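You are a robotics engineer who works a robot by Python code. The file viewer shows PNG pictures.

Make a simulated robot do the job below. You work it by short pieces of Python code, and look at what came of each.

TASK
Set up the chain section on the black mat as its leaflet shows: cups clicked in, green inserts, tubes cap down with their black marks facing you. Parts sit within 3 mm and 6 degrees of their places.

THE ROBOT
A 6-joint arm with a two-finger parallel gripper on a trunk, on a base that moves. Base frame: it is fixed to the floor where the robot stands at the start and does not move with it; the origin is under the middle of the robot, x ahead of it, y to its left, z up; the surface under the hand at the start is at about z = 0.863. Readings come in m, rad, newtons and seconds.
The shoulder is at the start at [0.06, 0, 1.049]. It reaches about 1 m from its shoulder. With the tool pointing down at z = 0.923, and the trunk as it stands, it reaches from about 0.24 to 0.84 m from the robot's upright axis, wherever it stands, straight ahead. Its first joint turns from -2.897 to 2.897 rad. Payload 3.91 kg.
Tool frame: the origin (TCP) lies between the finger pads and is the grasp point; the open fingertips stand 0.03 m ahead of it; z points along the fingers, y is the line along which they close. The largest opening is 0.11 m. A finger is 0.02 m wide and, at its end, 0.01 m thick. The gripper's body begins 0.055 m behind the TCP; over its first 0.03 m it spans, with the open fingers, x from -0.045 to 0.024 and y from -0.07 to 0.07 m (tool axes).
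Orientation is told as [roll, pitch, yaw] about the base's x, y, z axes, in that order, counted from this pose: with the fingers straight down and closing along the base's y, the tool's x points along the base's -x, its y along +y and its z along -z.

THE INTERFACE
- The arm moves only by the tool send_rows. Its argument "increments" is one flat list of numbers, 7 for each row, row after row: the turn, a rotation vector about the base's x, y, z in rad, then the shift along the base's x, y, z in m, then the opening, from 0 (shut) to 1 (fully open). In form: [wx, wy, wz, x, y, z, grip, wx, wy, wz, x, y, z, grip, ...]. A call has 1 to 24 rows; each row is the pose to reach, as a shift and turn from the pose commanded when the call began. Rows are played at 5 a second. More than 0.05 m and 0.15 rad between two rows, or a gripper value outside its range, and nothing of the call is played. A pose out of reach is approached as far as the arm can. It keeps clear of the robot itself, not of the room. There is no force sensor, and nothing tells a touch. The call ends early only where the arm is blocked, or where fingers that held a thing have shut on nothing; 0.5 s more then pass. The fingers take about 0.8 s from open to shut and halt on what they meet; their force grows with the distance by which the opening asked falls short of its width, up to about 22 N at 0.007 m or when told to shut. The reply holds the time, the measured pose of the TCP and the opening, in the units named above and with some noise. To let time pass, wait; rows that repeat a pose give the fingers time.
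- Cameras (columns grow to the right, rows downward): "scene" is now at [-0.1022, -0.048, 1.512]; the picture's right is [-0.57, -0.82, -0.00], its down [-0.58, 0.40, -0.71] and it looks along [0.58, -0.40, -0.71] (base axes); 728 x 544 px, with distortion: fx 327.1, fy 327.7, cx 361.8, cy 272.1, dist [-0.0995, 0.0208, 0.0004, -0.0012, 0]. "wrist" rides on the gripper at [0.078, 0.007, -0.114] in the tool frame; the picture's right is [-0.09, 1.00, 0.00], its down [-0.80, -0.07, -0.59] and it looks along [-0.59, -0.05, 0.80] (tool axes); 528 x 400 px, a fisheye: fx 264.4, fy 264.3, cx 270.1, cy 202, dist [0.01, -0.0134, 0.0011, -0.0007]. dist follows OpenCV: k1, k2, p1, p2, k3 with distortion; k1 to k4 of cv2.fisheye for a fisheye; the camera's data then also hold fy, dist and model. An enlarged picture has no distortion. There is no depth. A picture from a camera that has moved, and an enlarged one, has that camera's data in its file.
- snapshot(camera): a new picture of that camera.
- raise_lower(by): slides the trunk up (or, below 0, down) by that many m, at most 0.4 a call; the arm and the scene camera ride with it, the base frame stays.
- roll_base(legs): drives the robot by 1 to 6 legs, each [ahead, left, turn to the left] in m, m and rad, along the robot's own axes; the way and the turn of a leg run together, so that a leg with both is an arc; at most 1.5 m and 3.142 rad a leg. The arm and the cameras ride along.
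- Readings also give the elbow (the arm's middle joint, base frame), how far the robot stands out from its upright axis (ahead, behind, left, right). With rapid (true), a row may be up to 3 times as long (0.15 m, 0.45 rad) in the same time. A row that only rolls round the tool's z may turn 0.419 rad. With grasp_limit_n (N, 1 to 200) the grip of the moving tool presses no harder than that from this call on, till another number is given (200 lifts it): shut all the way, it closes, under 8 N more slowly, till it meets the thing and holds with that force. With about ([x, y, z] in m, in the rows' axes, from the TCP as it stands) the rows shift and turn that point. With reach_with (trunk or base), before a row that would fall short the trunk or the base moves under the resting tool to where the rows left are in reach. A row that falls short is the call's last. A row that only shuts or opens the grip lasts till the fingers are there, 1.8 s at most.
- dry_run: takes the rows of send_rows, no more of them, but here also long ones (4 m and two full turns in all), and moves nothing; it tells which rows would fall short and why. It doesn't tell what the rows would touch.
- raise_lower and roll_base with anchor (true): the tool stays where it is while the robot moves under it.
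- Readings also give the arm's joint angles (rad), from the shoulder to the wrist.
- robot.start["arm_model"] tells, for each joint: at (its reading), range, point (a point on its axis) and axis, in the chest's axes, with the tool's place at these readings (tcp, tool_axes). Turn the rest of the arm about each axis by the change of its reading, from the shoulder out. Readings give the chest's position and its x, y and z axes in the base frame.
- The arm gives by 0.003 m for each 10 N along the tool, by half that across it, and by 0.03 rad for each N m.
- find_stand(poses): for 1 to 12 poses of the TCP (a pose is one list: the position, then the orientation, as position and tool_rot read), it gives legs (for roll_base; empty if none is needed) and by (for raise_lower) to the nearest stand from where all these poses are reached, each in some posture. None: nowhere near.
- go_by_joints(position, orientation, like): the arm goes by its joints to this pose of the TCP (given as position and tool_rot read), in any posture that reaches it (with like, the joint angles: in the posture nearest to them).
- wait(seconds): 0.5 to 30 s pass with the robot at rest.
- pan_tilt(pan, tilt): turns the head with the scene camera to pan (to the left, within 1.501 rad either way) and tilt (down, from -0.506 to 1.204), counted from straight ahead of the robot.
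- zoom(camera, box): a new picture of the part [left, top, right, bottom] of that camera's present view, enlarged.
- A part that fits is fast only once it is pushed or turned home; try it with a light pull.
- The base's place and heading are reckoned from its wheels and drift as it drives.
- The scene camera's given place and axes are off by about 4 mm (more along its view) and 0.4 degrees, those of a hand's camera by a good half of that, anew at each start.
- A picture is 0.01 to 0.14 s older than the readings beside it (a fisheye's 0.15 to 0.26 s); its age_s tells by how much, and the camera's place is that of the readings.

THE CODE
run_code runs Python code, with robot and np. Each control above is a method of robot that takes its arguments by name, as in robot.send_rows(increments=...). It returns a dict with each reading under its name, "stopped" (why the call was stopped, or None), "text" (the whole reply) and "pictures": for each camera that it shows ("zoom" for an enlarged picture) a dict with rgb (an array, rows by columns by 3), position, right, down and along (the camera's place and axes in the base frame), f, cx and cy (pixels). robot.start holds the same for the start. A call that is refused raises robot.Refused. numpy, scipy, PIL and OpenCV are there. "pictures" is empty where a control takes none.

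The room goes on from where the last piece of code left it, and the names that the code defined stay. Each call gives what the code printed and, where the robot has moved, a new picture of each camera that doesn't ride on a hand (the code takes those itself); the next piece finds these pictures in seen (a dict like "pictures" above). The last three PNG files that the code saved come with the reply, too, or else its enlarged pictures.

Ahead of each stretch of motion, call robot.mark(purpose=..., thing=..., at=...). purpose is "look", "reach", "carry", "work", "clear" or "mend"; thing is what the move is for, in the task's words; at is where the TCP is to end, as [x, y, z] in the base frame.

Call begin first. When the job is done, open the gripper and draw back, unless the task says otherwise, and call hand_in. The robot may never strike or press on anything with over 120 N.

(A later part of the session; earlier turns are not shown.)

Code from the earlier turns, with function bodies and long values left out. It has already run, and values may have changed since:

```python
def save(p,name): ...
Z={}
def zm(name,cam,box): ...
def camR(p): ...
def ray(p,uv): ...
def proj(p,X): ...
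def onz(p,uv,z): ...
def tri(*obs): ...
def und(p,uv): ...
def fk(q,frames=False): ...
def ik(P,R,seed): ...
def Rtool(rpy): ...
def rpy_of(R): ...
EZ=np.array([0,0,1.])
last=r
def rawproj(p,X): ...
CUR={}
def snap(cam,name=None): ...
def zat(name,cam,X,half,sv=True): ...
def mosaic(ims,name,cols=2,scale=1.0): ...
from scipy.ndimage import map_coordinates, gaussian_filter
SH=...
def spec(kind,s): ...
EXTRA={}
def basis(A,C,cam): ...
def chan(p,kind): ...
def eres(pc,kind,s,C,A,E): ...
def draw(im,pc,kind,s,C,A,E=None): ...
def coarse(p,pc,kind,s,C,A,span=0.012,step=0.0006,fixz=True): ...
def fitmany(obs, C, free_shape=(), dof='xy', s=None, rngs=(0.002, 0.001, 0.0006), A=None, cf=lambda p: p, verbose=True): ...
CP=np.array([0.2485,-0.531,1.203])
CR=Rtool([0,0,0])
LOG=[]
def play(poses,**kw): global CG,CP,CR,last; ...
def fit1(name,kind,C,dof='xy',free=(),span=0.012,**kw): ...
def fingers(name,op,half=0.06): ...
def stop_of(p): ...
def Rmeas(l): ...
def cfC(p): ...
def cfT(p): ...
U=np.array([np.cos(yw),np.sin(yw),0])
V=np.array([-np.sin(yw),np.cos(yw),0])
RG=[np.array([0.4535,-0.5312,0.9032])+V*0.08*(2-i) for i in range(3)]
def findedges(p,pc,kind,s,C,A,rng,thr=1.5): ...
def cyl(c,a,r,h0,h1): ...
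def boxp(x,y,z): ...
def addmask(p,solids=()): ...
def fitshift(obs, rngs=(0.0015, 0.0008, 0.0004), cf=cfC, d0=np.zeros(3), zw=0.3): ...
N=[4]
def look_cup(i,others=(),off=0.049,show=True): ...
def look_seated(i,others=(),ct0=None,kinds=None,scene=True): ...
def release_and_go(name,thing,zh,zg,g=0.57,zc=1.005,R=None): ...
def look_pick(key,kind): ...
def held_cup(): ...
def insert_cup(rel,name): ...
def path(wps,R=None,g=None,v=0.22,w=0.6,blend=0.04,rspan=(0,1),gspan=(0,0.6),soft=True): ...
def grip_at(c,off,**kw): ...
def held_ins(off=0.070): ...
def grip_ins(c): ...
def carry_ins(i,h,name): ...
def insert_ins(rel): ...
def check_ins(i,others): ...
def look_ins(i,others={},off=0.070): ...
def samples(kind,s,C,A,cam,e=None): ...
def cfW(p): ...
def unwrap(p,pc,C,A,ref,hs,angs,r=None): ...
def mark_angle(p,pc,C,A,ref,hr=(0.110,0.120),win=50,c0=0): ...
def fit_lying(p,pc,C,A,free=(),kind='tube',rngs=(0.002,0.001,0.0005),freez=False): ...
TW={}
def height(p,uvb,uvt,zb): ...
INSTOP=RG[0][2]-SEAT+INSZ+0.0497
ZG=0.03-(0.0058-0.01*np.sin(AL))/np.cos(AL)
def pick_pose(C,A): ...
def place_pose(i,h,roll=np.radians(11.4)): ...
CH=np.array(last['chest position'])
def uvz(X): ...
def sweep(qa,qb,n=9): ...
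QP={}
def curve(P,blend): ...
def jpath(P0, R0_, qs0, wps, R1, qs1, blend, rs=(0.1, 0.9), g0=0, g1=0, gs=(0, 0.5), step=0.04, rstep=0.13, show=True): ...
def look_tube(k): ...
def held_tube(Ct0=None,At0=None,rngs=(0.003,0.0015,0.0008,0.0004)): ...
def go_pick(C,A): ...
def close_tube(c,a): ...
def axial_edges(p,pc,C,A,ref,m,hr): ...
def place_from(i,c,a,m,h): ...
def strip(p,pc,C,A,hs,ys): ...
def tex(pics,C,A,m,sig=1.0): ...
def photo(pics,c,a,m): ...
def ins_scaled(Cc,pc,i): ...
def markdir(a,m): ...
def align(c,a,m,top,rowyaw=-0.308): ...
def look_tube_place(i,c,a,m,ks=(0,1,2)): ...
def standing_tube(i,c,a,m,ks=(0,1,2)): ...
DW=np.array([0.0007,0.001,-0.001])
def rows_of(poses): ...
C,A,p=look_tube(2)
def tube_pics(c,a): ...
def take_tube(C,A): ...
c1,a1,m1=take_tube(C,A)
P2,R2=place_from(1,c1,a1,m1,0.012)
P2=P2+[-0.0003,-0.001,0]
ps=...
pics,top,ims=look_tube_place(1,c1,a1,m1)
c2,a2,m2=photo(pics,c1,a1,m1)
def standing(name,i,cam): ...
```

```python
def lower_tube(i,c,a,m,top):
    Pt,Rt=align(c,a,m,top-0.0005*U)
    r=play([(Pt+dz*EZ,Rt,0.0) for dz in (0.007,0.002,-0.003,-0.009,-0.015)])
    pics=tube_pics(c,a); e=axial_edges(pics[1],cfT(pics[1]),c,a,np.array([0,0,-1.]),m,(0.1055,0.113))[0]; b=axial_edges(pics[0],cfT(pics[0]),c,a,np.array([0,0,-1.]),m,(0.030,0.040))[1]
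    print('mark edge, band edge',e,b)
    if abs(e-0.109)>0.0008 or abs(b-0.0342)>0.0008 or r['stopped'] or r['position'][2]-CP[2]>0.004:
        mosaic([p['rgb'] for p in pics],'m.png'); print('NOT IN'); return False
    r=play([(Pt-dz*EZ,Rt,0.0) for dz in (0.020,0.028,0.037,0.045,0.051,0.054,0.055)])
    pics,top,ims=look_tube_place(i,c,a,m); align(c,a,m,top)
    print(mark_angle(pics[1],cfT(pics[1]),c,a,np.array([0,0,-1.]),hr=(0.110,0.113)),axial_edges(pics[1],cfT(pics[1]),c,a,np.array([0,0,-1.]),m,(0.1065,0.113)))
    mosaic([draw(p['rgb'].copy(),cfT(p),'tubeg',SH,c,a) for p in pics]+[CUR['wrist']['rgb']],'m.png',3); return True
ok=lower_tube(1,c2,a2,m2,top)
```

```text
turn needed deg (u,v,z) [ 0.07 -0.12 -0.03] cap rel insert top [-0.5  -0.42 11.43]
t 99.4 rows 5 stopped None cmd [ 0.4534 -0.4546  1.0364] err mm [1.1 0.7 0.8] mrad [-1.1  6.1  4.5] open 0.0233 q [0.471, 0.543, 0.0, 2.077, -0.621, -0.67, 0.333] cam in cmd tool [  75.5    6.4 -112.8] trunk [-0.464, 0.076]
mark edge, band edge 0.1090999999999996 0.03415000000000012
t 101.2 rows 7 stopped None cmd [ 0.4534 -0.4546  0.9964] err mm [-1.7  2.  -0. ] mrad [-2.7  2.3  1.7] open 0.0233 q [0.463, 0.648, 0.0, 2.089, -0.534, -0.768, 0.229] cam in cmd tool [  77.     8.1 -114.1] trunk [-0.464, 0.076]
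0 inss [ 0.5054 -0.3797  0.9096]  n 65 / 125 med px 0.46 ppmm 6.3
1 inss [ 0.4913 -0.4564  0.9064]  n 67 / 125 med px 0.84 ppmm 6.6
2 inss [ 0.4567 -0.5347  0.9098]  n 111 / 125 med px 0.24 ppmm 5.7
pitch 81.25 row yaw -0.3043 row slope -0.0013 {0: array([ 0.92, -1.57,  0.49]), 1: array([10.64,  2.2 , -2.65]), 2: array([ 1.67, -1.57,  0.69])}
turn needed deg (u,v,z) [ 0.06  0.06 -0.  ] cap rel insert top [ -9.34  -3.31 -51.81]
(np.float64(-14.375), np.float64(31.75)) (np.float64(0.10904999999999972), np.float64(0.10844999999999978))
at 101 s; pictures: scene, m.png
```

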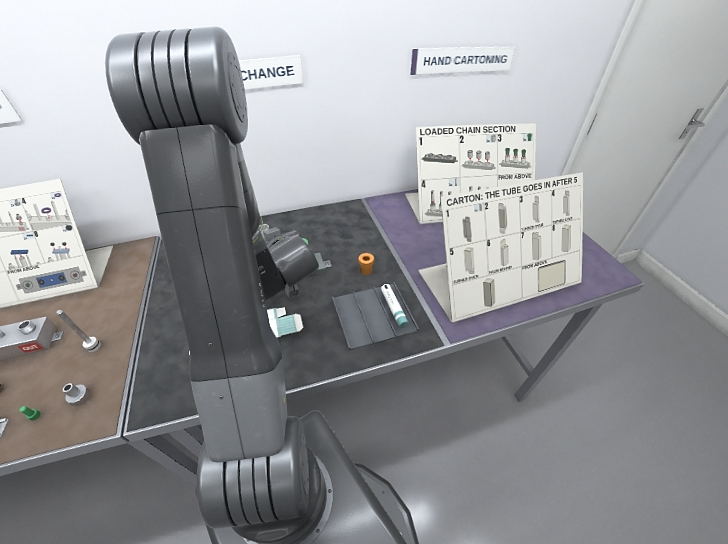

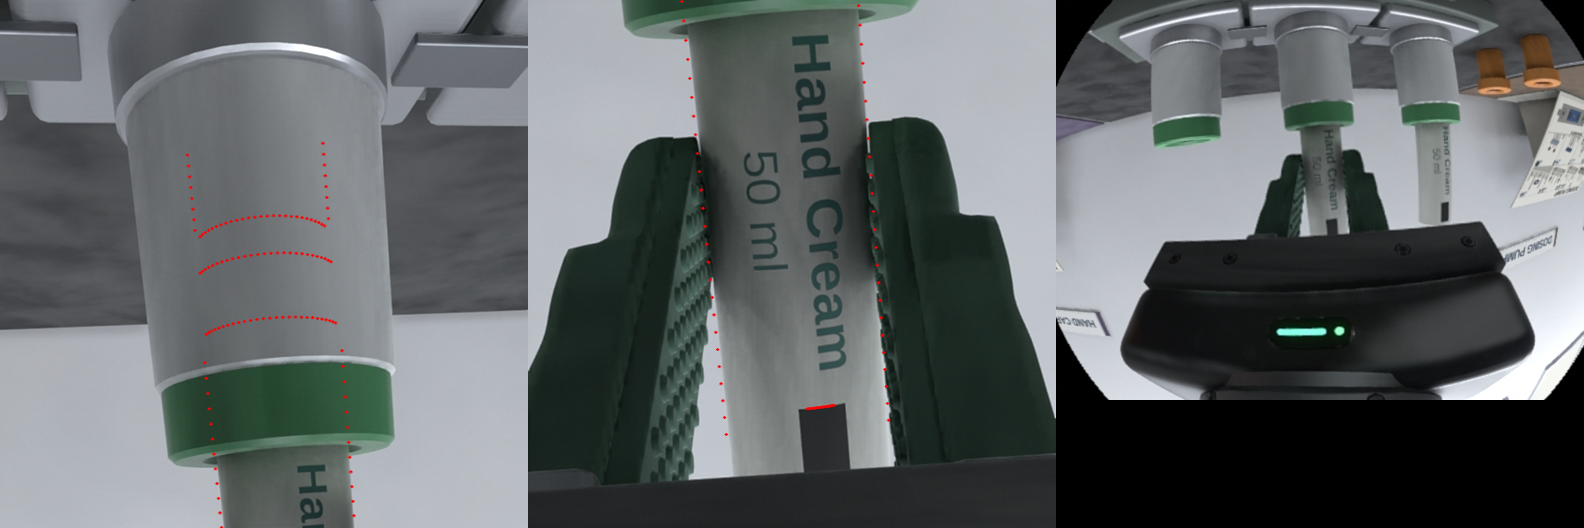

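```python
robot.mark(purpose='clear',thing='middle tube',at=(CP-0.05*CR[:,2]).tolist())
r=play([(CP.copy(),CR,0.33)])
def free_check(c,a,m):
    p=tube_pics(c,a)[1];pc=cfT(p);hs=np.arange(0.064,0.095,0.0002);ys=np.arange(-0.0155,0.0155,0.00004);I=strip(p,pc,c,a,hs,ys).mean((0,2));g=np.gradient(gaussian_filter(I,3))
    yl=ys[np.where(ys<-0.01,g,0).argmin()];yr=ys[np.where(ys>0.01,g,0).argmax()];e2=basis(a,c,pc['position'])[1];cc=c+e2*(yl+yr)/2
    print('outline mm',yl*1000,yr*1000,'mark now',mark_angle(p,pc,cc,a,np.array([0,0,-1.]),hr=(0.1125,0.115)),'held',m,'mark edge',axial_edges(p,pc,cc,a,np.array([0,0,-1.]),m,(0.1055,0.114))[0]); return p
p=free_check(c2,a2,m2); save(p,'m.png')
P,R=pick_pose(TW[3][0]+DW,TW[3][1])
ps,Q=jpath(CP,CR,np.array(last['joint angles']),[CP-0.08*CR[:,2],P+0.10*EZ,P+0.035*EZ],R,QP[3],[(0.045,0.06),(0.08,0.06)],rs=(0.12,0.9),g0=0.33,g1=0.33,step=0.036,rstep=0.125)
t=robot.dry_run(increments=rows_of(ps[:24]))['text'];print(len(ps),t)
```

```text
t 102.3 rows 1 stopped None cmd [ 0.4534 -0.4546  0.9964] err mm [-0.   1.5 -1. ] mrad [-0.5  3.1  5.3] open 0.0366 q [0.464, 0.649, 0.0, 2.089, -0.536, -0.77, 0.23] cam in cmd tool [  77.7    8.7 -113.6] trunk [-0.464, 0.076]
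outline mm -12.819999999999993 12.06000000000007 mark now (np.float64(-14.375), np.float64(32.25)) held -14.268479587704412 mark edge 0.10989999999999951
  f 0.02 tip [ 0.589 -0.29   0.987] cap [ 0.587 -0.29   0.908] cam [ 0.429 -0.321  0.978] q [ 0.48  0.64  2.1  -0.55 -0.78  0.24]
  f 0.10 tip [ 0.565 -0.296  0.999] cap [ 0.564 -0.296  0.919] cam [ 0.406 -0.327  0.989] q [ 0.51  0.58  2.16 -0.59 -0.79  0.25]
  f 0.18 tip [ 0.538 -0.313  1.008] cap [ 0.532 -0.318  0.929] cam [ 0.377 -0.338  1.008] q [ 0.53  0.49  2.21 -0.59 -0.68  0.22]
  f 0.25 tip [ 0.521 -0.334  1.009] cap [ 0.509 -0.345  0.931] cam [ 0.36  -0.351  1.023] q [ 0.54  0.42  2.22 -0.56 -0.53  0.17]
  f 0.31 tip [ 0.509 -0.355  1.007] cap [ 0.49  -0.372  0.931] cam [ 0.349 -0.364  1.035] q [ 0.55  0.38  2.2  -0.53 -0.37  0.12]
  f 0.36 tip [ 0.5   -0.376  1.003] cap [ 0.473 -0.397  0.931] cam [ 0.343 -0.376  1.047] q [ 0.55  0.36  2.16 -0.5  -0.2   0.07]
  f 0.41 tip [ 0.491 -0.396  0.999] cap [ 0.457 -0.419  0.932] cam [ 0.34  -0.387  1.058] q [ 0.55  0.35  2.12 -0.47 -0.04  0.02]
  f 0.46 tip [ 0.483 -0.414  0.995] cap [ 0.44  -0.439  0.933] cam [ 0.339 -0.398  1.07 ] q [ 0.56  0.35  2.06 -0.44  0.13 -0.03]
  f 0.51 tip [ 0.474 -0.432  0.992] cap [ 0.423 -0.456  0.936] cam [ 0.341 -0.408  1.082] q [ 0.57  0.36  2.   -0.41  0.29 -0.08]
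  f 0.55 tip [ 0.465 -0.449  0.989] cap [ 0.407 -0.472  0.939] cam [ 0.344 -0.419  1.094] q [ 0.58  0.39  1.93 -0.38  0.45 -0.13]
  f 0.60 tip [ 0.456 -0.465  0.986] cap [ 0.392 -0.486  0.944] cam [ 0.349 -0.432  1.105] q [ 0.6   0.42  1.86 -0.35  0.6  -0.18]
  f 0.65 tip [ 0.446 -0.48   0.984] cap [ 0.377 -0.498  0.949] cam [ 0.355 -0.445  1.114] q [ 0.63  0.46  1.78 -0.32  0.75 -0.23]
  f 0.69 tip [ 0.437 -0.496  0.981] cap [ 0.364 -0.51   0.954] cam [ 0.363 -0.461  1.122] q [ 0.66  0.51  1.7  -0.3   0.9  -0.27]
  f 0.74 tip [ 0.428 -0.511  0.978] cap [ 0.352 -0.521  0.958] cam [ 0.371 -0.48   1.127] q [ 0.7   0.57  1.61 -0.27  1.04 -0.31]
  f 0.79 tip [ 0.419 -0.526  0.972] cap [ 0.341 -0.532  0.96 ] cam [ 0.378 -0.501  1.127] q [ 0.74  0.63  1.53 -0.25  1.17 -0.35]
  f 0.85 tip [ 0.41  -0.54   0.961] cap [ 0.331 -0.542  0.957] cam [ 0.386 -0.523  1.122] q [ 0.78  0.71  1.45 -0.22  1.29 -0.39]
  f 0.91 tip [ 0.403 -0.551  0.944] cap [ 0.324 -0.551  0.945] cam [ 0.393 -0.543  1.106] q [ 0.81  0.79  1.38 -0.21  1.37 -0.42]
  f 0.97 tip [ 0.401 -0.556  0.922] cap [ 0.322 -0.556  0.923] cam [ 0.391 -0.548  1.084] q [ 0.82  0.82  1.39 -0.22  1.32 -0.42]
  f 1.00 tip [ 0.401 -0.556  0.912] cap [ 0.322 -0.556  0.914] cam [ 0.391 -0.548  1.074] q [ 0.82  0.84  1.4  -0.22  1.3  -0.41]
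  f 1.00 tip [ 0.401 -0.556  0.911] cap [ 0.322 -0.556  0.912] cam [ 0.391 -0.548  1.073] q [ 0.82  0.84  1.4  -0.22  1.3  -0.41]
20 every row is in reach
at 102 s; pictures: scene, m.png
```

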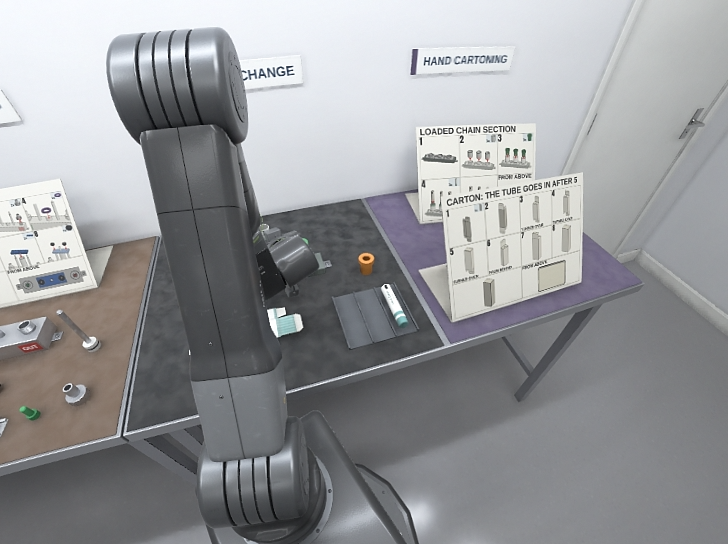

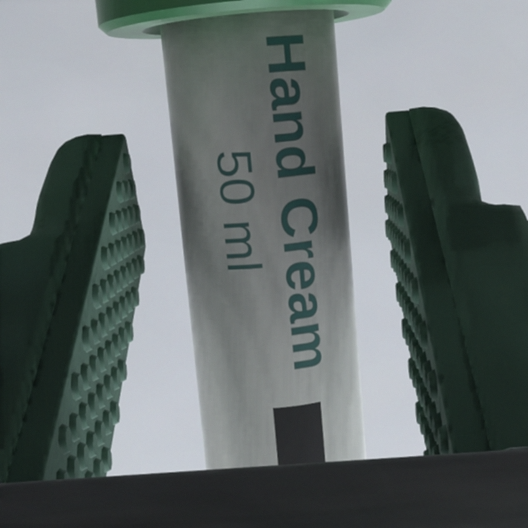

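```python
robot.mark(purpose='reach',thing='tube (right one in the tray)',at=P.tolist())
r=play(ps)
C,A,p=look_tube(3)
```

```text
t 106.7 rows 20 stopped None cmd [ 0.2252 -0.656   0.9381] err mm [-1.1  0.8 -1.8] mrad [ 5.7 -0.1  0.7] open 0.0366 q [0.826, 0.834, 0.0, 1.405, -0.215, 1.295, -0.417] cam in cmd tool [  78.6    6.3 -112.3] trunk [-0.464, 0.076]
C [ 0.137  -0.6287  0.8794] uv 0.3217 -0.5573 yaw-yw -0.0005 n 159 / 184 med 0.01 {}
mark (np.float64(-11.625), np.float64(31.75))
at 107 s; pictures: scene, m.png
```

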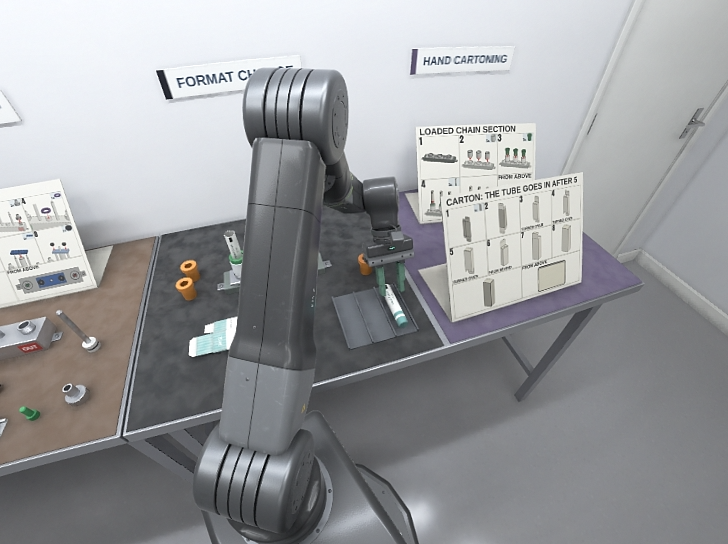

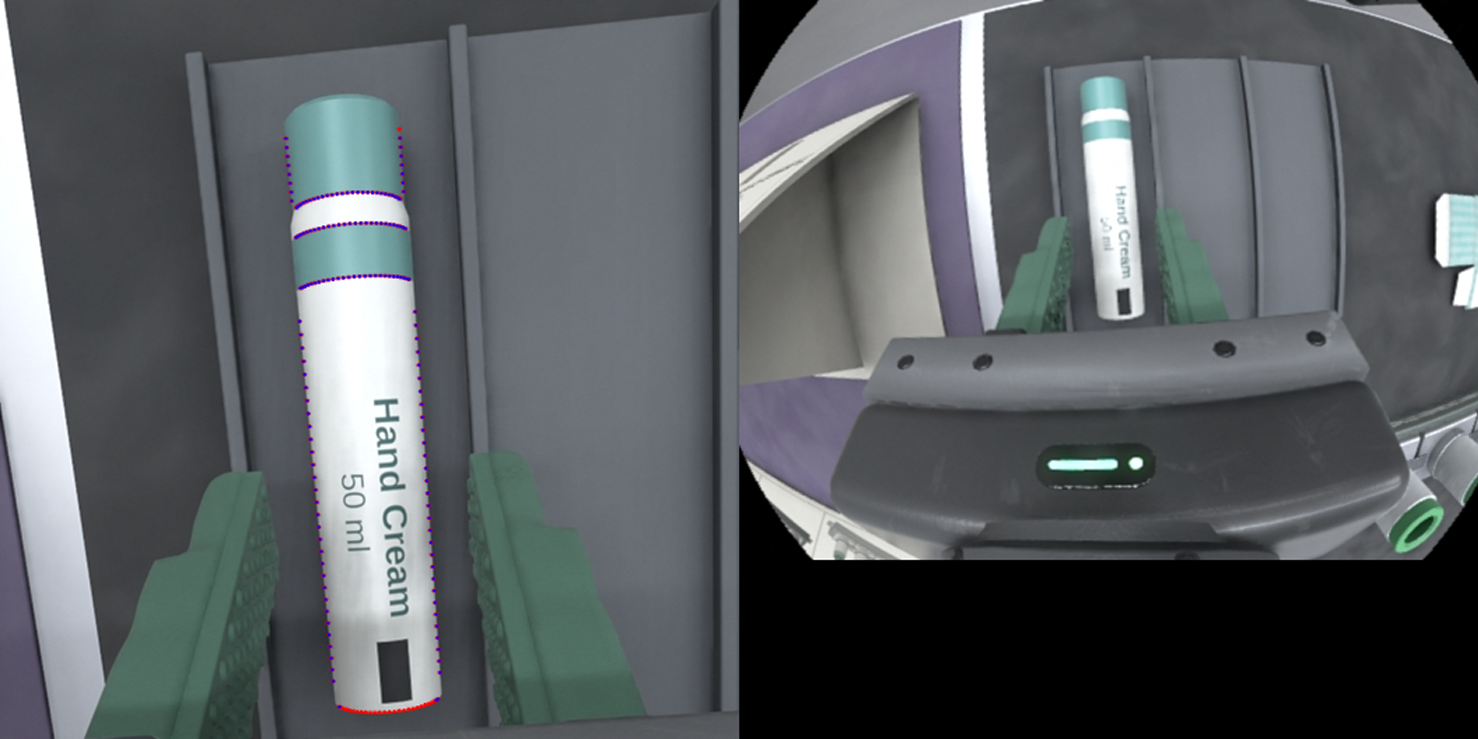

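```python
c1,a1,m1=take_tube(C+0.0005*V-0.0005*EZ,A)
P2,R2=place_from(2,c1,a1,m1,0.012); P2=P2+[0.0003,-0.001,0]
ps,Q=jpath(CP,CR,np.array(last['joint angles']),[CP+0.13*EZ,P2+0.045*EZ,P2],R2,[0.7,0.5,0,2.0,-0.97,-0.66,0.58],[(0.10,0.10),(0.08,0.035)],rs=(0.06,0.93),step=0.036,rstep=0.12)
print(len(ps),robot.dry_run(increments=rows_of(ps[:24]))['text'])
print('wrist centre',[uvz(fk(q,True)[2][5]+CH).round(2) for q in Q[::2]])
```

```text
t 107.8 rows 5 stopped None cmd [ 0.2247 -0.6562  0.9041] err mm [-1.6  1.   0.8] mrad [ 5.7 -0.1 -1.1] open 0.0366 q [0.827, 0.888, 0.0, 1.415, -0.22, 1.232, -0.403] cam in cmd tool [  78.2    6.8 -114.5] trunk [-0.464, 0.076]
t tubeg [0.0713 0.     0.0653] [-0.9044  0.0019 -0.4267] n 122 / 176 med px 0.23 ppmm 5.6
t tubeg [0.0713 0.     0.0653] [-0.9044  0.0019 -0.4267] n 66 / 176 med px 0.13 ppmm 7.2
tube in tool: cap [71.25  0.01 65.26] tilt 25.26 side 0.11 crosses finger middle at y,z [ 0.16 31.64] mark -11.75 width 32.0
print fit: cap [71.25 -0.01 65.24] tilt 25.25 side 0.12 cross [ 0.15 31.63] mark -11.75 rms 0.10
t 109.4 rows 2 stopped None cmd [ 0.2247 -0.6561  0.901 ] err mm [0.6 1.7 2.4] mrad [12. -1. -2.] open 0.0237 q [0.827, 0.894, 0.0, 1.41, -0.215, 1.237, -0.407] cam in cmd tool [  78.5    6.4 -117.9] trunk [-0.464, 0.076]
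print fit: cap [73.12 -0.64 62.28] tilt 25.10 side 0.30 cross [-0.21 28.03] mark -16.40 rms 0.15
  f 0.02 tip [ 0.401 -0.557  0.883] cap [ 0.322 -0.557  0.884] cam [ 0.391 -0.548  1.045] q [ 0.83  0.88  1.41 -0.22  1.24 -0.4 ]
  f 0.09 tip [ 0.402 -0.558  0.906] cap [ 0.323 -0.558  0.905] cam [ 0.387 -0.544  1.067] q [ 0.82  0.83  1.43 -0.24  1.24 -0.39]
  f 0.15 tip [ 0.405 -0.559  0.928] cap [ 0.326 -0.561  0.92 ] cam [ 0.376 -0.532  1.085] q [ 0.8   0.75  1.5  -0.28  1.14 -0.34]
  f 0.20 tip [ 0.41  -0.558  0.946] cap [ 0.332 -0.563  0.932] cam [ 0.367 -0.52   1.098] q [ 0.79  0.67  1.57 -0.33  1.04 -0.28]
  f 0.25 tip [ 0.417 -0.556  0.963] cap [ 0.341 -0.563  0.942] cam [ 0.359 -0.508  1.107] q [ 0.77  0.6   1.64 -0.38  0.94 -0.23]
  f 0.29 tip [ 0.425 -0.552  0.979] cap [ 0.352 -0.563  0.951] cam [ 0.352 -0.498  1.113] q [ 0.75  0.54  1.71 -0.43  0.83 -0.17]
  f 0.34 tip [ 0.435 -0.546  0.993] cap [ 0.365 -0.56   0.958] cam [ 0.346 -0.488  1.116] q [ 0.74  0.49  1.77 -0.49  0.71 -0.1 ]
  f 0.38 tip [ 0.446 -0.538  1.006] cap [ 0.381 -0.556  0.964] cam [ 0.343 -0.479  1.117] q [ 0.72  0.44  1.83 -0.55  0.59 -0.04]
  f 0.43 tip [ 0.459 -0.528  1.017] cap [ 0.399 -0.549  0.969] cam [ 0.341 -0.471  1.115] q [ 0.72  0.4   1.89 -0.61  0.46  0.03]
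  f 0.47 tip [ 0.472 -0.516  1.027] cap [ 0.419 -0.54   0.973] cam [ 0.342 -0.464  1.111] q [ 0.71  0.37  1.94 -0.68  0.32  0.11]
  f 0.52 tip [ 0.486 -0.502  1.036] cap [ 0.441 -0.528  0.976] cam [ 0.346 -0.458  1.105] q [ 0.72  0.35  1.98 -0.74  0.18  0.18]
  f 0.57 tip [ 0.5   -0.487  1.043] cap [ 0.463 -0.513  0.978] cam [ 0.352 -0.452  1.099] q [ 0.73  0.34  2.01 -0.81  0.04  0.26]
  f 0.62 tip [ 0.515 -0.471  1.05 ] cap [ 0.485 -0.496  0.981] cam [ 0.36  -0.447  1.093] q [ 0.75  0.35  2.04 -0.88 -0.1   0.34]
  f 0.67 tip [ 0.529 -0.455  1.058] cap [ 0.507 -0.477  0.985] cam [ 0.37  -0.442  1.088] q [ 0.76  0.35  2.05 -0.95 -0.24  0.42]
  f 0.73 tip [ 0.543 -0.438  1.066] cap [ 0.528 -0.456  0.99 ] cam [ 0.381 -0.436  1.084] q [ 0.78  0.37  2.05 -1.01 -0.37  0.49]
  f 0.78 tip [ 0.557 -0.42   1.073] cap [ 0.548 -0.432  0.996] cam [ 0.395 -0.43   1.081] q [ 0.8   0.39  2.04 -1.08 -0.5   0.56]
  f 0.85 tip [ 0.573 -0.4    1.079] cap [ 0.568 -0.407  1.001] cam [ 0.412 -0.422  1.077] q [ 0.8   0.43  2.02 -1.13 -0.62  0.62]
  f 0.91 tip [ 0.589 -0.378  1.079] cap [ 0.587 -0.38   1.   ] cam [ 0.43  -0.413  1.07 ] q [ 0.79  0.47  1.99 -1.18 -0.72  0.68]
  f 0.97 tip [ 0.596 -0.369  1.062] cap [ 0.595 -0.369  0.982] cam [ 0.438 -0.406  1.052] q [ 0.77  0.52  1.99 -1.13 -0.75  0.64]
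  f 1.00 tip [ 0.596 -0.369  1.052] cap [ 0.595 -0.369  0.973] cam [ 0.438 -0.406  1.042] q [ 0.76  0.54  2.   -1.1  -0.76  0.6 ]
  f 1.00 tip [ 0.596 -0.369  1.051] cap [ 0.595 -0.369  0.972] cam [ 0.438 -0.406  1.041] q [ 0.76  0.54  2.   -1.1  -0.76  0.6 ]
21 every row is in reach
wrist centre [array([ 0.5 , -0.56,  1.1 ]), array([ 0.48, -0.53,  1.15]), array([ 0.45, -0.49,  1.19]), array([ 0.42, -0.46,  1.21]), array([ 0.39, -0.43,  1.22]), array([ 0.36, -0.42,  1.22]), array([ 0.35, -0.42,  1.21]), array([ 0.35, -0.42,  1.2 ]), array([ 0.37, -0.43,  1.19]), array([ 0.39, -0.43,  1.16]), array([ 0.39, -0.43,  1.15])]
at 109 s; pictures: scene, m.png
```

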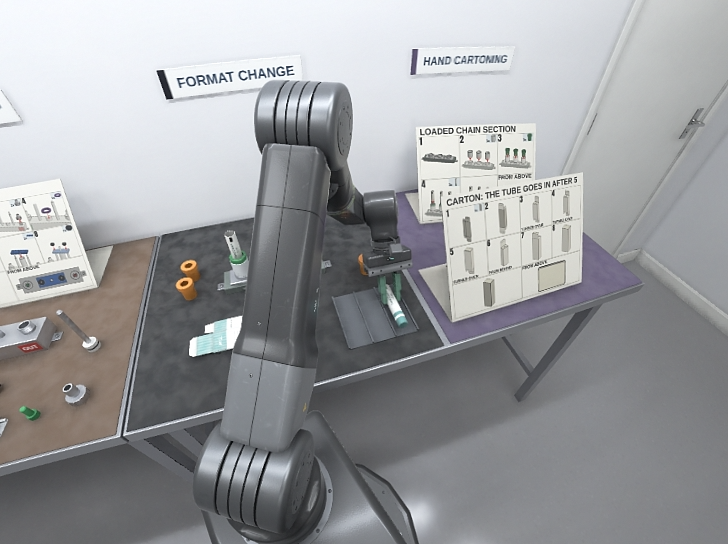

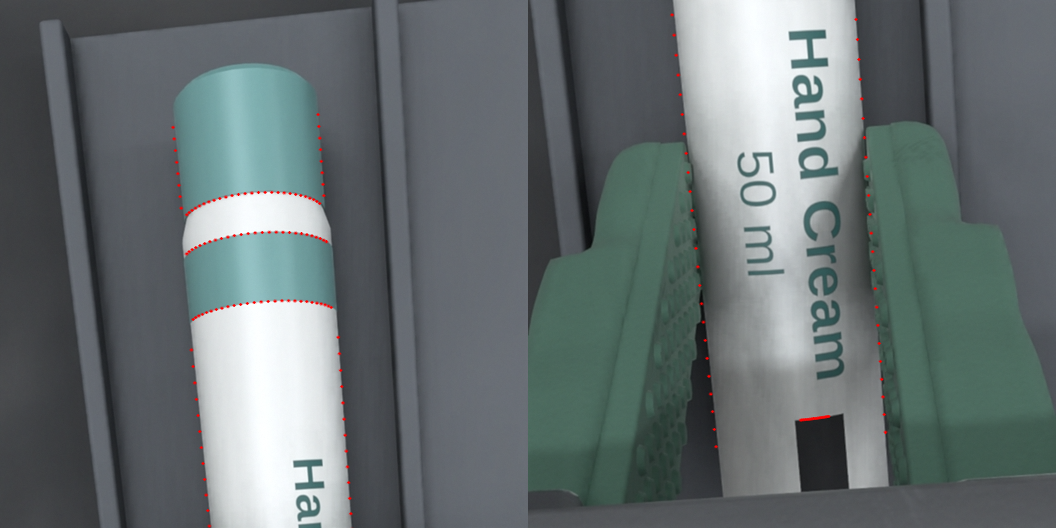

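```python
robot.mark(purpose='carry',thing='tube cap down into the right insert, black mark to the front',at=(P2-0.066*EZ).tolist())
r=play(ps)
pics,top,ims=look_tube_place(2,c1,a1,m1); c2,a2,m2=photo(pics,c1,a1,m1); align(c2,a2,m2,top)
mosaic([draw(p['rgb'].copy(),cfT(p),'tubeg',SH,c2,a2) for p in pics]+[CUR['wrist']['rgb']]+ims,'m.png',3)
```

```text
t 113.9 rows 21 stopped None cmd [ 0.4289 -0.5319  1.0636] err mm [-1.3  1.4 -0.4] mrad [-0.6  0.7 -1.8] open 0.0238 q [0.764, 0.538, 0.0, 2.002, -1.101, -0.756, 0.595] cam in cmd tool [  76.5    7.  -114.7] trunk [-0.464, 0.076]
0 inss [ 0.5046 -0.3785  0.9087]  n 80 / 125 med px 0.31 ppmm 4.6
1 inss [ 0.4799 -0.4548  0.9086]  n 77 / 125 med px 0.25 ppmm 6.0
2 inss [ 0.4556 -0.5322  0.9088]  n 110 / 125 med px 0.15 ppmm 7.8
pitch 80.67 row yaw -0.3084 row slope -0.0009 {0: array([ 0.9 , -0.64,  0.05]), 1: array([ 0.63, -0.18,  0.03]), 2: array([ 0.99, -0.64,  0.2 ])}
print fit: cap [72.96 -0.57 62.56] tilt 25.33 side 0.23 cross [-0.25 28.02] mark -16.68 rms 0.27
turn needed deg (u,v,z) [-0.14  0.19  0.33] cap rel insert top [ 0.49 -0.38 11.82]
at 114 s; pictures: scene, m.png
```

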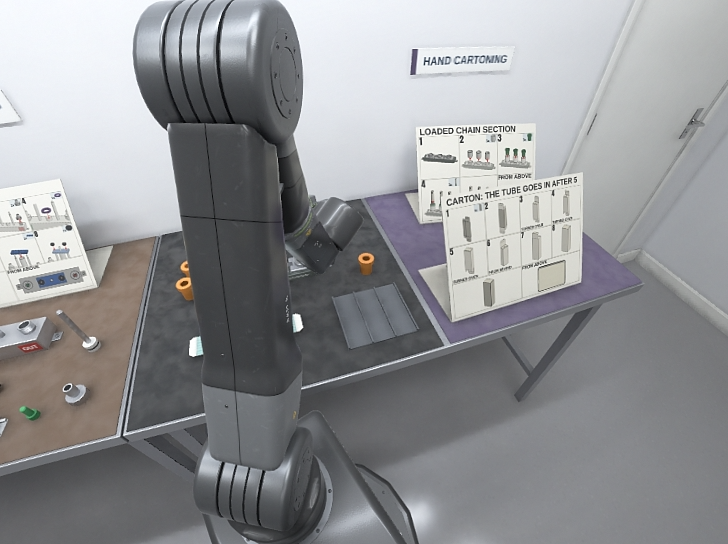

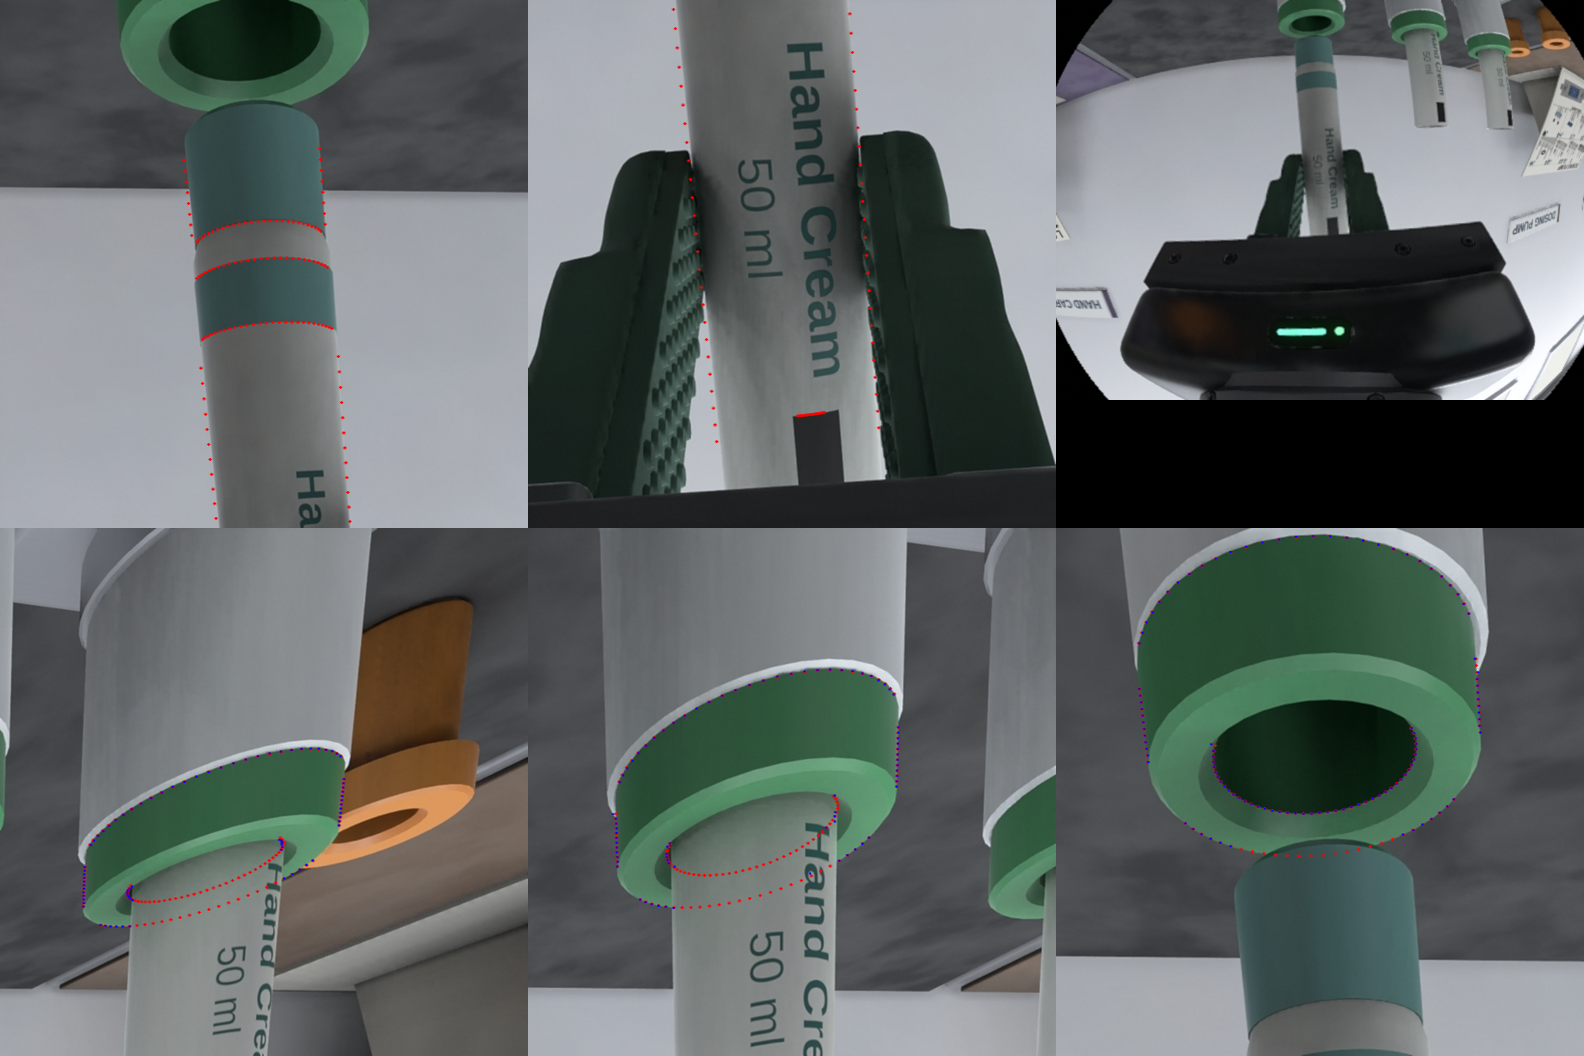

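```python
ok=lower_tube(2,c2,a2,m2,top+0.0003*U-0.0003*V)
```

```text
turn needed deg (u,v,z) [-0.14  0.19  0.33] cap rel insert top [ 0.69 -0.08 11.82]
t 115.4 rows 5 stopped None cmd [ 0.4287 -0.5317  1.0369] err mm [-0.9  1.  -1.3] mrad [ 2.5 -0.3  4.1] open 0.0238 q [0.757, 0.6, 0.0, 2.014, -1.038, -0.792, 0.506] cam in cmd tool [  77.3    6.5 -113.2] trunk [-0.464, 0.076]
mark edge, band edge 0.10899999999999961 0.03415000000000012
t 116.9 rows 7 stopped None cmd [ 0.4287 -0.5317  0.9969] err mm [-0.7  1.9  0.4] mrad [ 2.5 -0.3  4.1] open 0.0238 q [0.742, 0.693, 0.0, 2.021, -0.942, -0.841, 0.386] cam in cmd tool [  76.9    7.5 -113.6] trunk [-0.464, 0.076]
0 inss [ 0.5043 -0.3789  0.9086]  n 73 / 125 med px 0.44 ppmm 5.1
1 inss [ 0.481  -0.4549  0.9071]  n 82 / 125 med px 0.45 ppmm 6.3
2 inss [ 0.4556 -0.5323  0.9085]  n 61 / 125 med px 0.27 ppmm 6.9
pitch 80.47 row yaw -0.3077 row slope 0.0009 {0: array([ 1.2 , -0.63, -0.58]), 1: array([ 2.08,  0.33, -2.09]), 2: array([ 1.4 , -0.63, -0.71])}
turn needed deg (u,v,z) [-0.16  0.08 -0.22] cap rel insert top [ -0.51   0.04 -54.03]
(np.float64(-16.75), np.float64(31.5)) (np.float64(0.10904999999999972), np.float64(0.10844999999999978))
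at 117 s; pictures: scene, m.png
```

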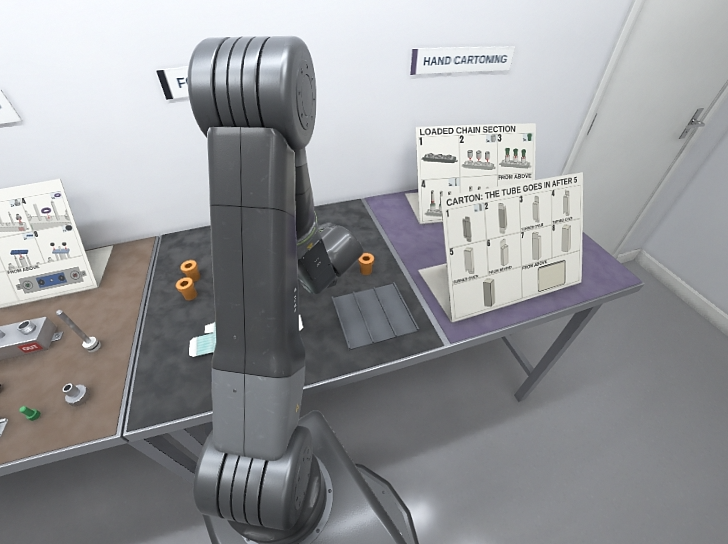

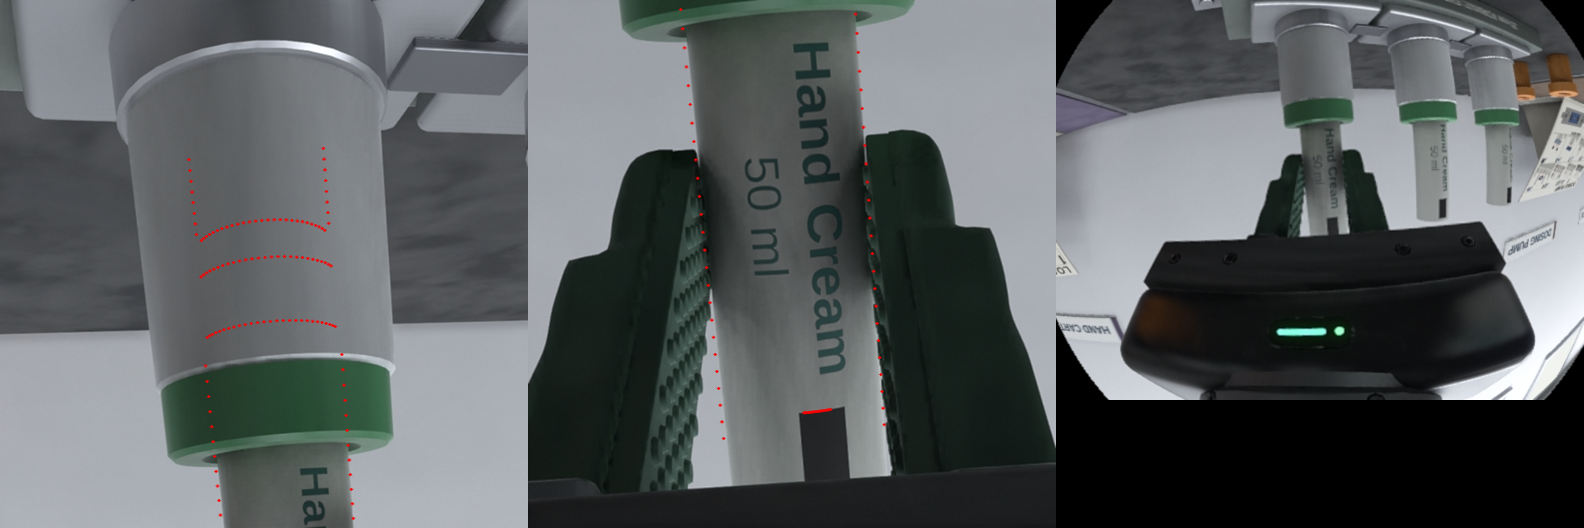

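```python
end=CP-0.13*CR[:,2]+0.05*V
robot.mark(purpose='clear',thing='right tube and the finished chain section',at=end.tolist())
r=play([(CP.copy(),CR,0.33)])
p=free_check(c2,a2,m2)
ps=path([CP-0.07*CR[:,2],end],None,1.0,v=0.15,blend=[(0.035,0.04)],gspan=(0.25,0.95))
t=robot.dry_run(increments=rows_of(ps))['text'];print(len(ps),t); assert 'every row' in t
r=play(ps)
ims=[zat(f'w_fin{k}','wrist',np.r_[RG[k][:2],0.99],0.05,False)['rgb'][::-1,::-1] for k in range(3)]
mosaic(ims,'m.png',3); mosaic([CUR['wrist']['rgb'][::-1,::-1]],'w.png',1,2)
```

```text
t 117.7 rows 1 stopped None cmd [ 0.4287 -0.5317  0.9969] err mm [-1.5  2.2 -1.3] mrad [-2.2  0.9  7.1] open 0.0365 q [0.744, 0.693, 0.0, 2.021, -0.942, -0.838, 0.38] cam in cmd tool [  77.1    7.8 -113.2] trunk [-0.464, 0.076]
outline mm -12.939999999999992 11.74000000000007 mark now (np.float64(-16.0), np.float64(32.0)) held -16.68480860535625 mark edge 0.1099499999999995
8 every row is in reach
t 119.6 rows 8 stopped None cmd [ 0.3264 -0.482   1.0525] err mm [-1.   1.  -1.4] mrad [-0.9  1.8 -0.2] open 0.109 q [0.887, 0.41, 0.0, 2.293, -1.105, -0.881, 0.435] cam in cmd tool [  77.3    7.2 -114.3] trunk [-0.464, 0.076]
at 120 s; pictures: scene, m.png, w.png
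```

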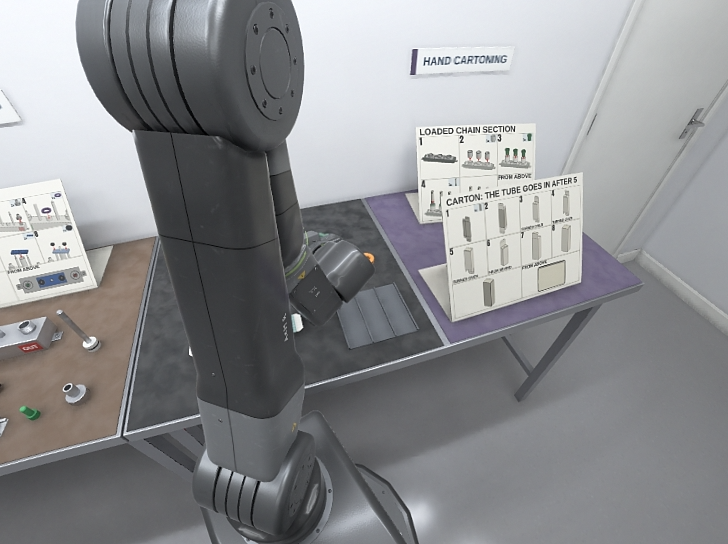

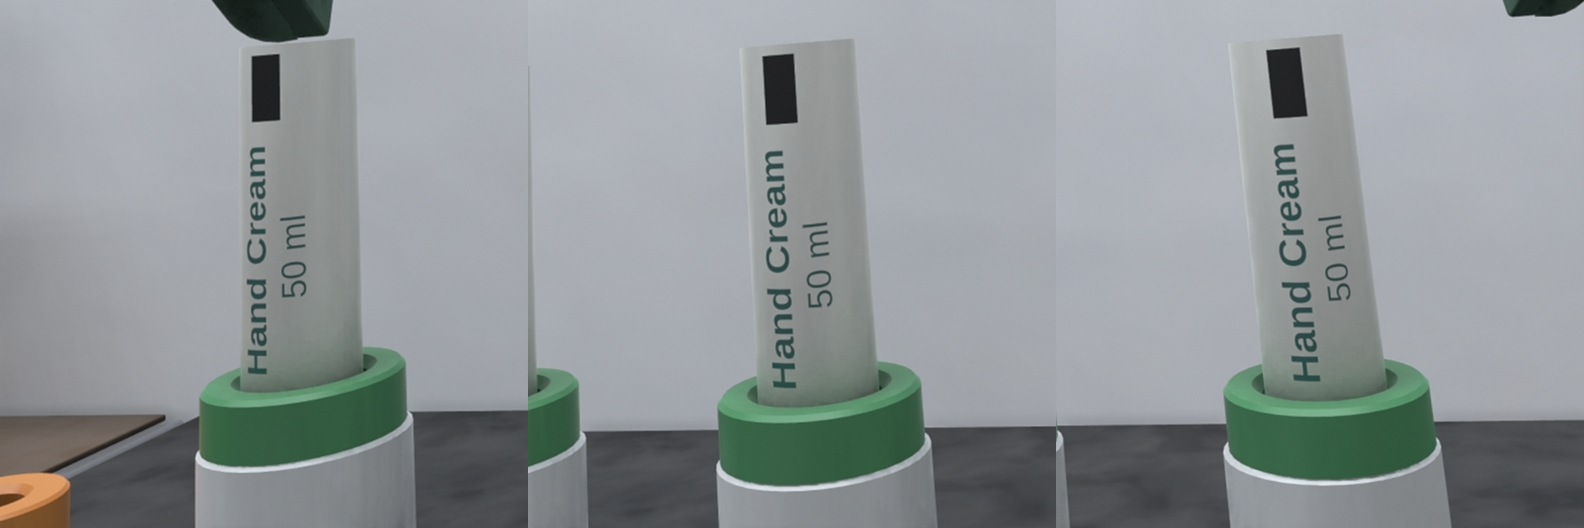

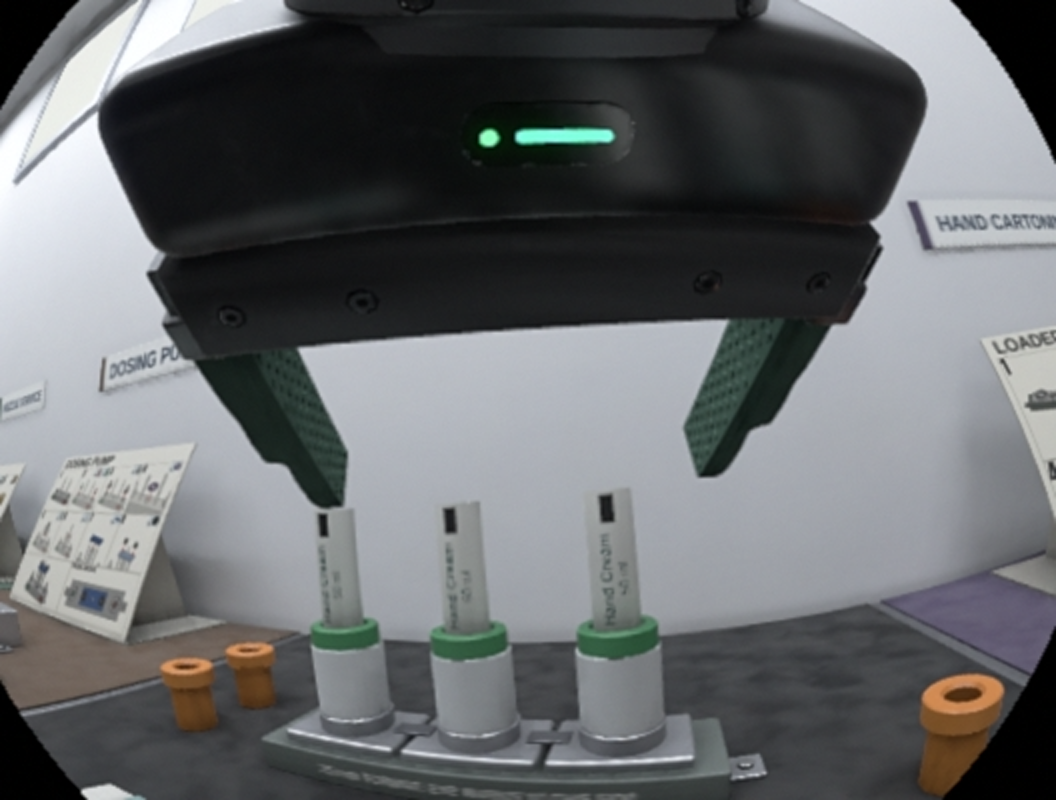

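```python
out=[]
for k in range(3):
    p=Z[f'w_fin{k}'];pc=cfC(p);C=np.r_[RG[k][:2]+[0.0006,-0.001],INSTOP-0.0542];e1,e2,D=basis(EZ,C,pc['position'])
    ys=np.arange(-0.018,0.018,0.00005);cs=[]
    for hr in ((0.062,0.075),(0.108,0.121)):
        I=strip(p,pc,C,EZ,np.linspace(*hr,60),ys).mean(0); q=gaussian_filter(I[:,2]-I[:,1],2); th=(q[:20].mean()+q[200:520].mean())/2
        j=np.where(q<th)[0]; cs.append(((ys[j[0]]+ys[j[-1]])/2,ys[j[-1]]-ys[j[0]]))
    Ck=C+e2*cs[1][0]; m,wd=mark_angle(p,pc,Ck,EZ,-U,hr=(0.112,0.120),win=30)
    e=axial_edges(p,pc,Ck,EZ,-U,m,(0.1055,0.1248))
    print(k,'mark %.1f deg (width %.1f)'%(m,wd),'dia',[round(c_[1]*1000,1) for c_ in cs],'side offset mm',[round(c_[0]*1000,2) for c_ in cs],'lean %.2f deg'%np.degrees((cs[1][0]-cs[0][0])/0.046),'mark edges mm',np.round(np.array(e)*1000,1))
    out.append(strip(p,pc,C,EZ,np.arange(0.13,0.03,-0.0002),np.arange(-0.025,0.025,0.0002)))
mosaic(out,'m.png',3)
```

```text
0 mark 0.2 deg (width 32.0) dia [np.float64(24.7), np.float64(24.8)] side offset mm [np.float64(-0.37), np.float64(-0.35)] lean 0.03 deg mark edges mm [109.4 123.2]
1 mark 0.2 deg (width 32.0) dia [np.float64(24.9), np.float64(24.8)] side offset mm [np.float64(-0.52), np.float64(-0.55)] lean -0.03 deg mark edges mm [109.3 123.1]
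2 mark 1.2 deg (width 32.0) dia [np.float64(24.8), np.float64(24.8)] side offset mm [np.float64(-0.32), np.float64(-0.42)] lean -0.12 deg mark edges mm [109.4 123.3]
at 120 s; pictures: m.png
```

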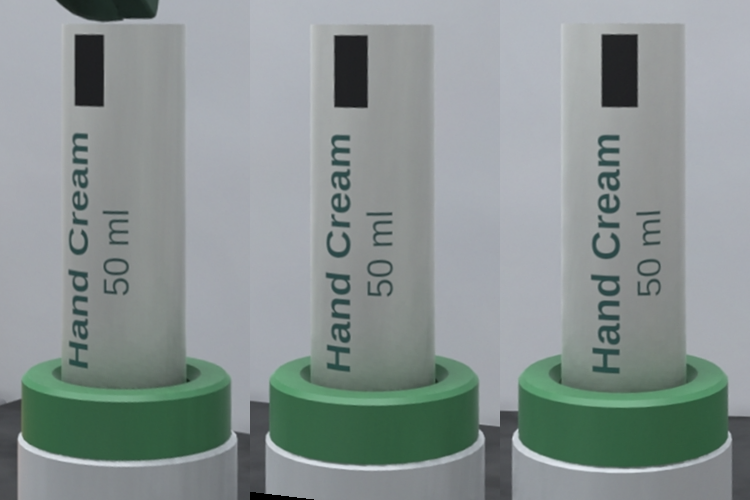

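Request:
hand_in()

```text
Handed in.
```

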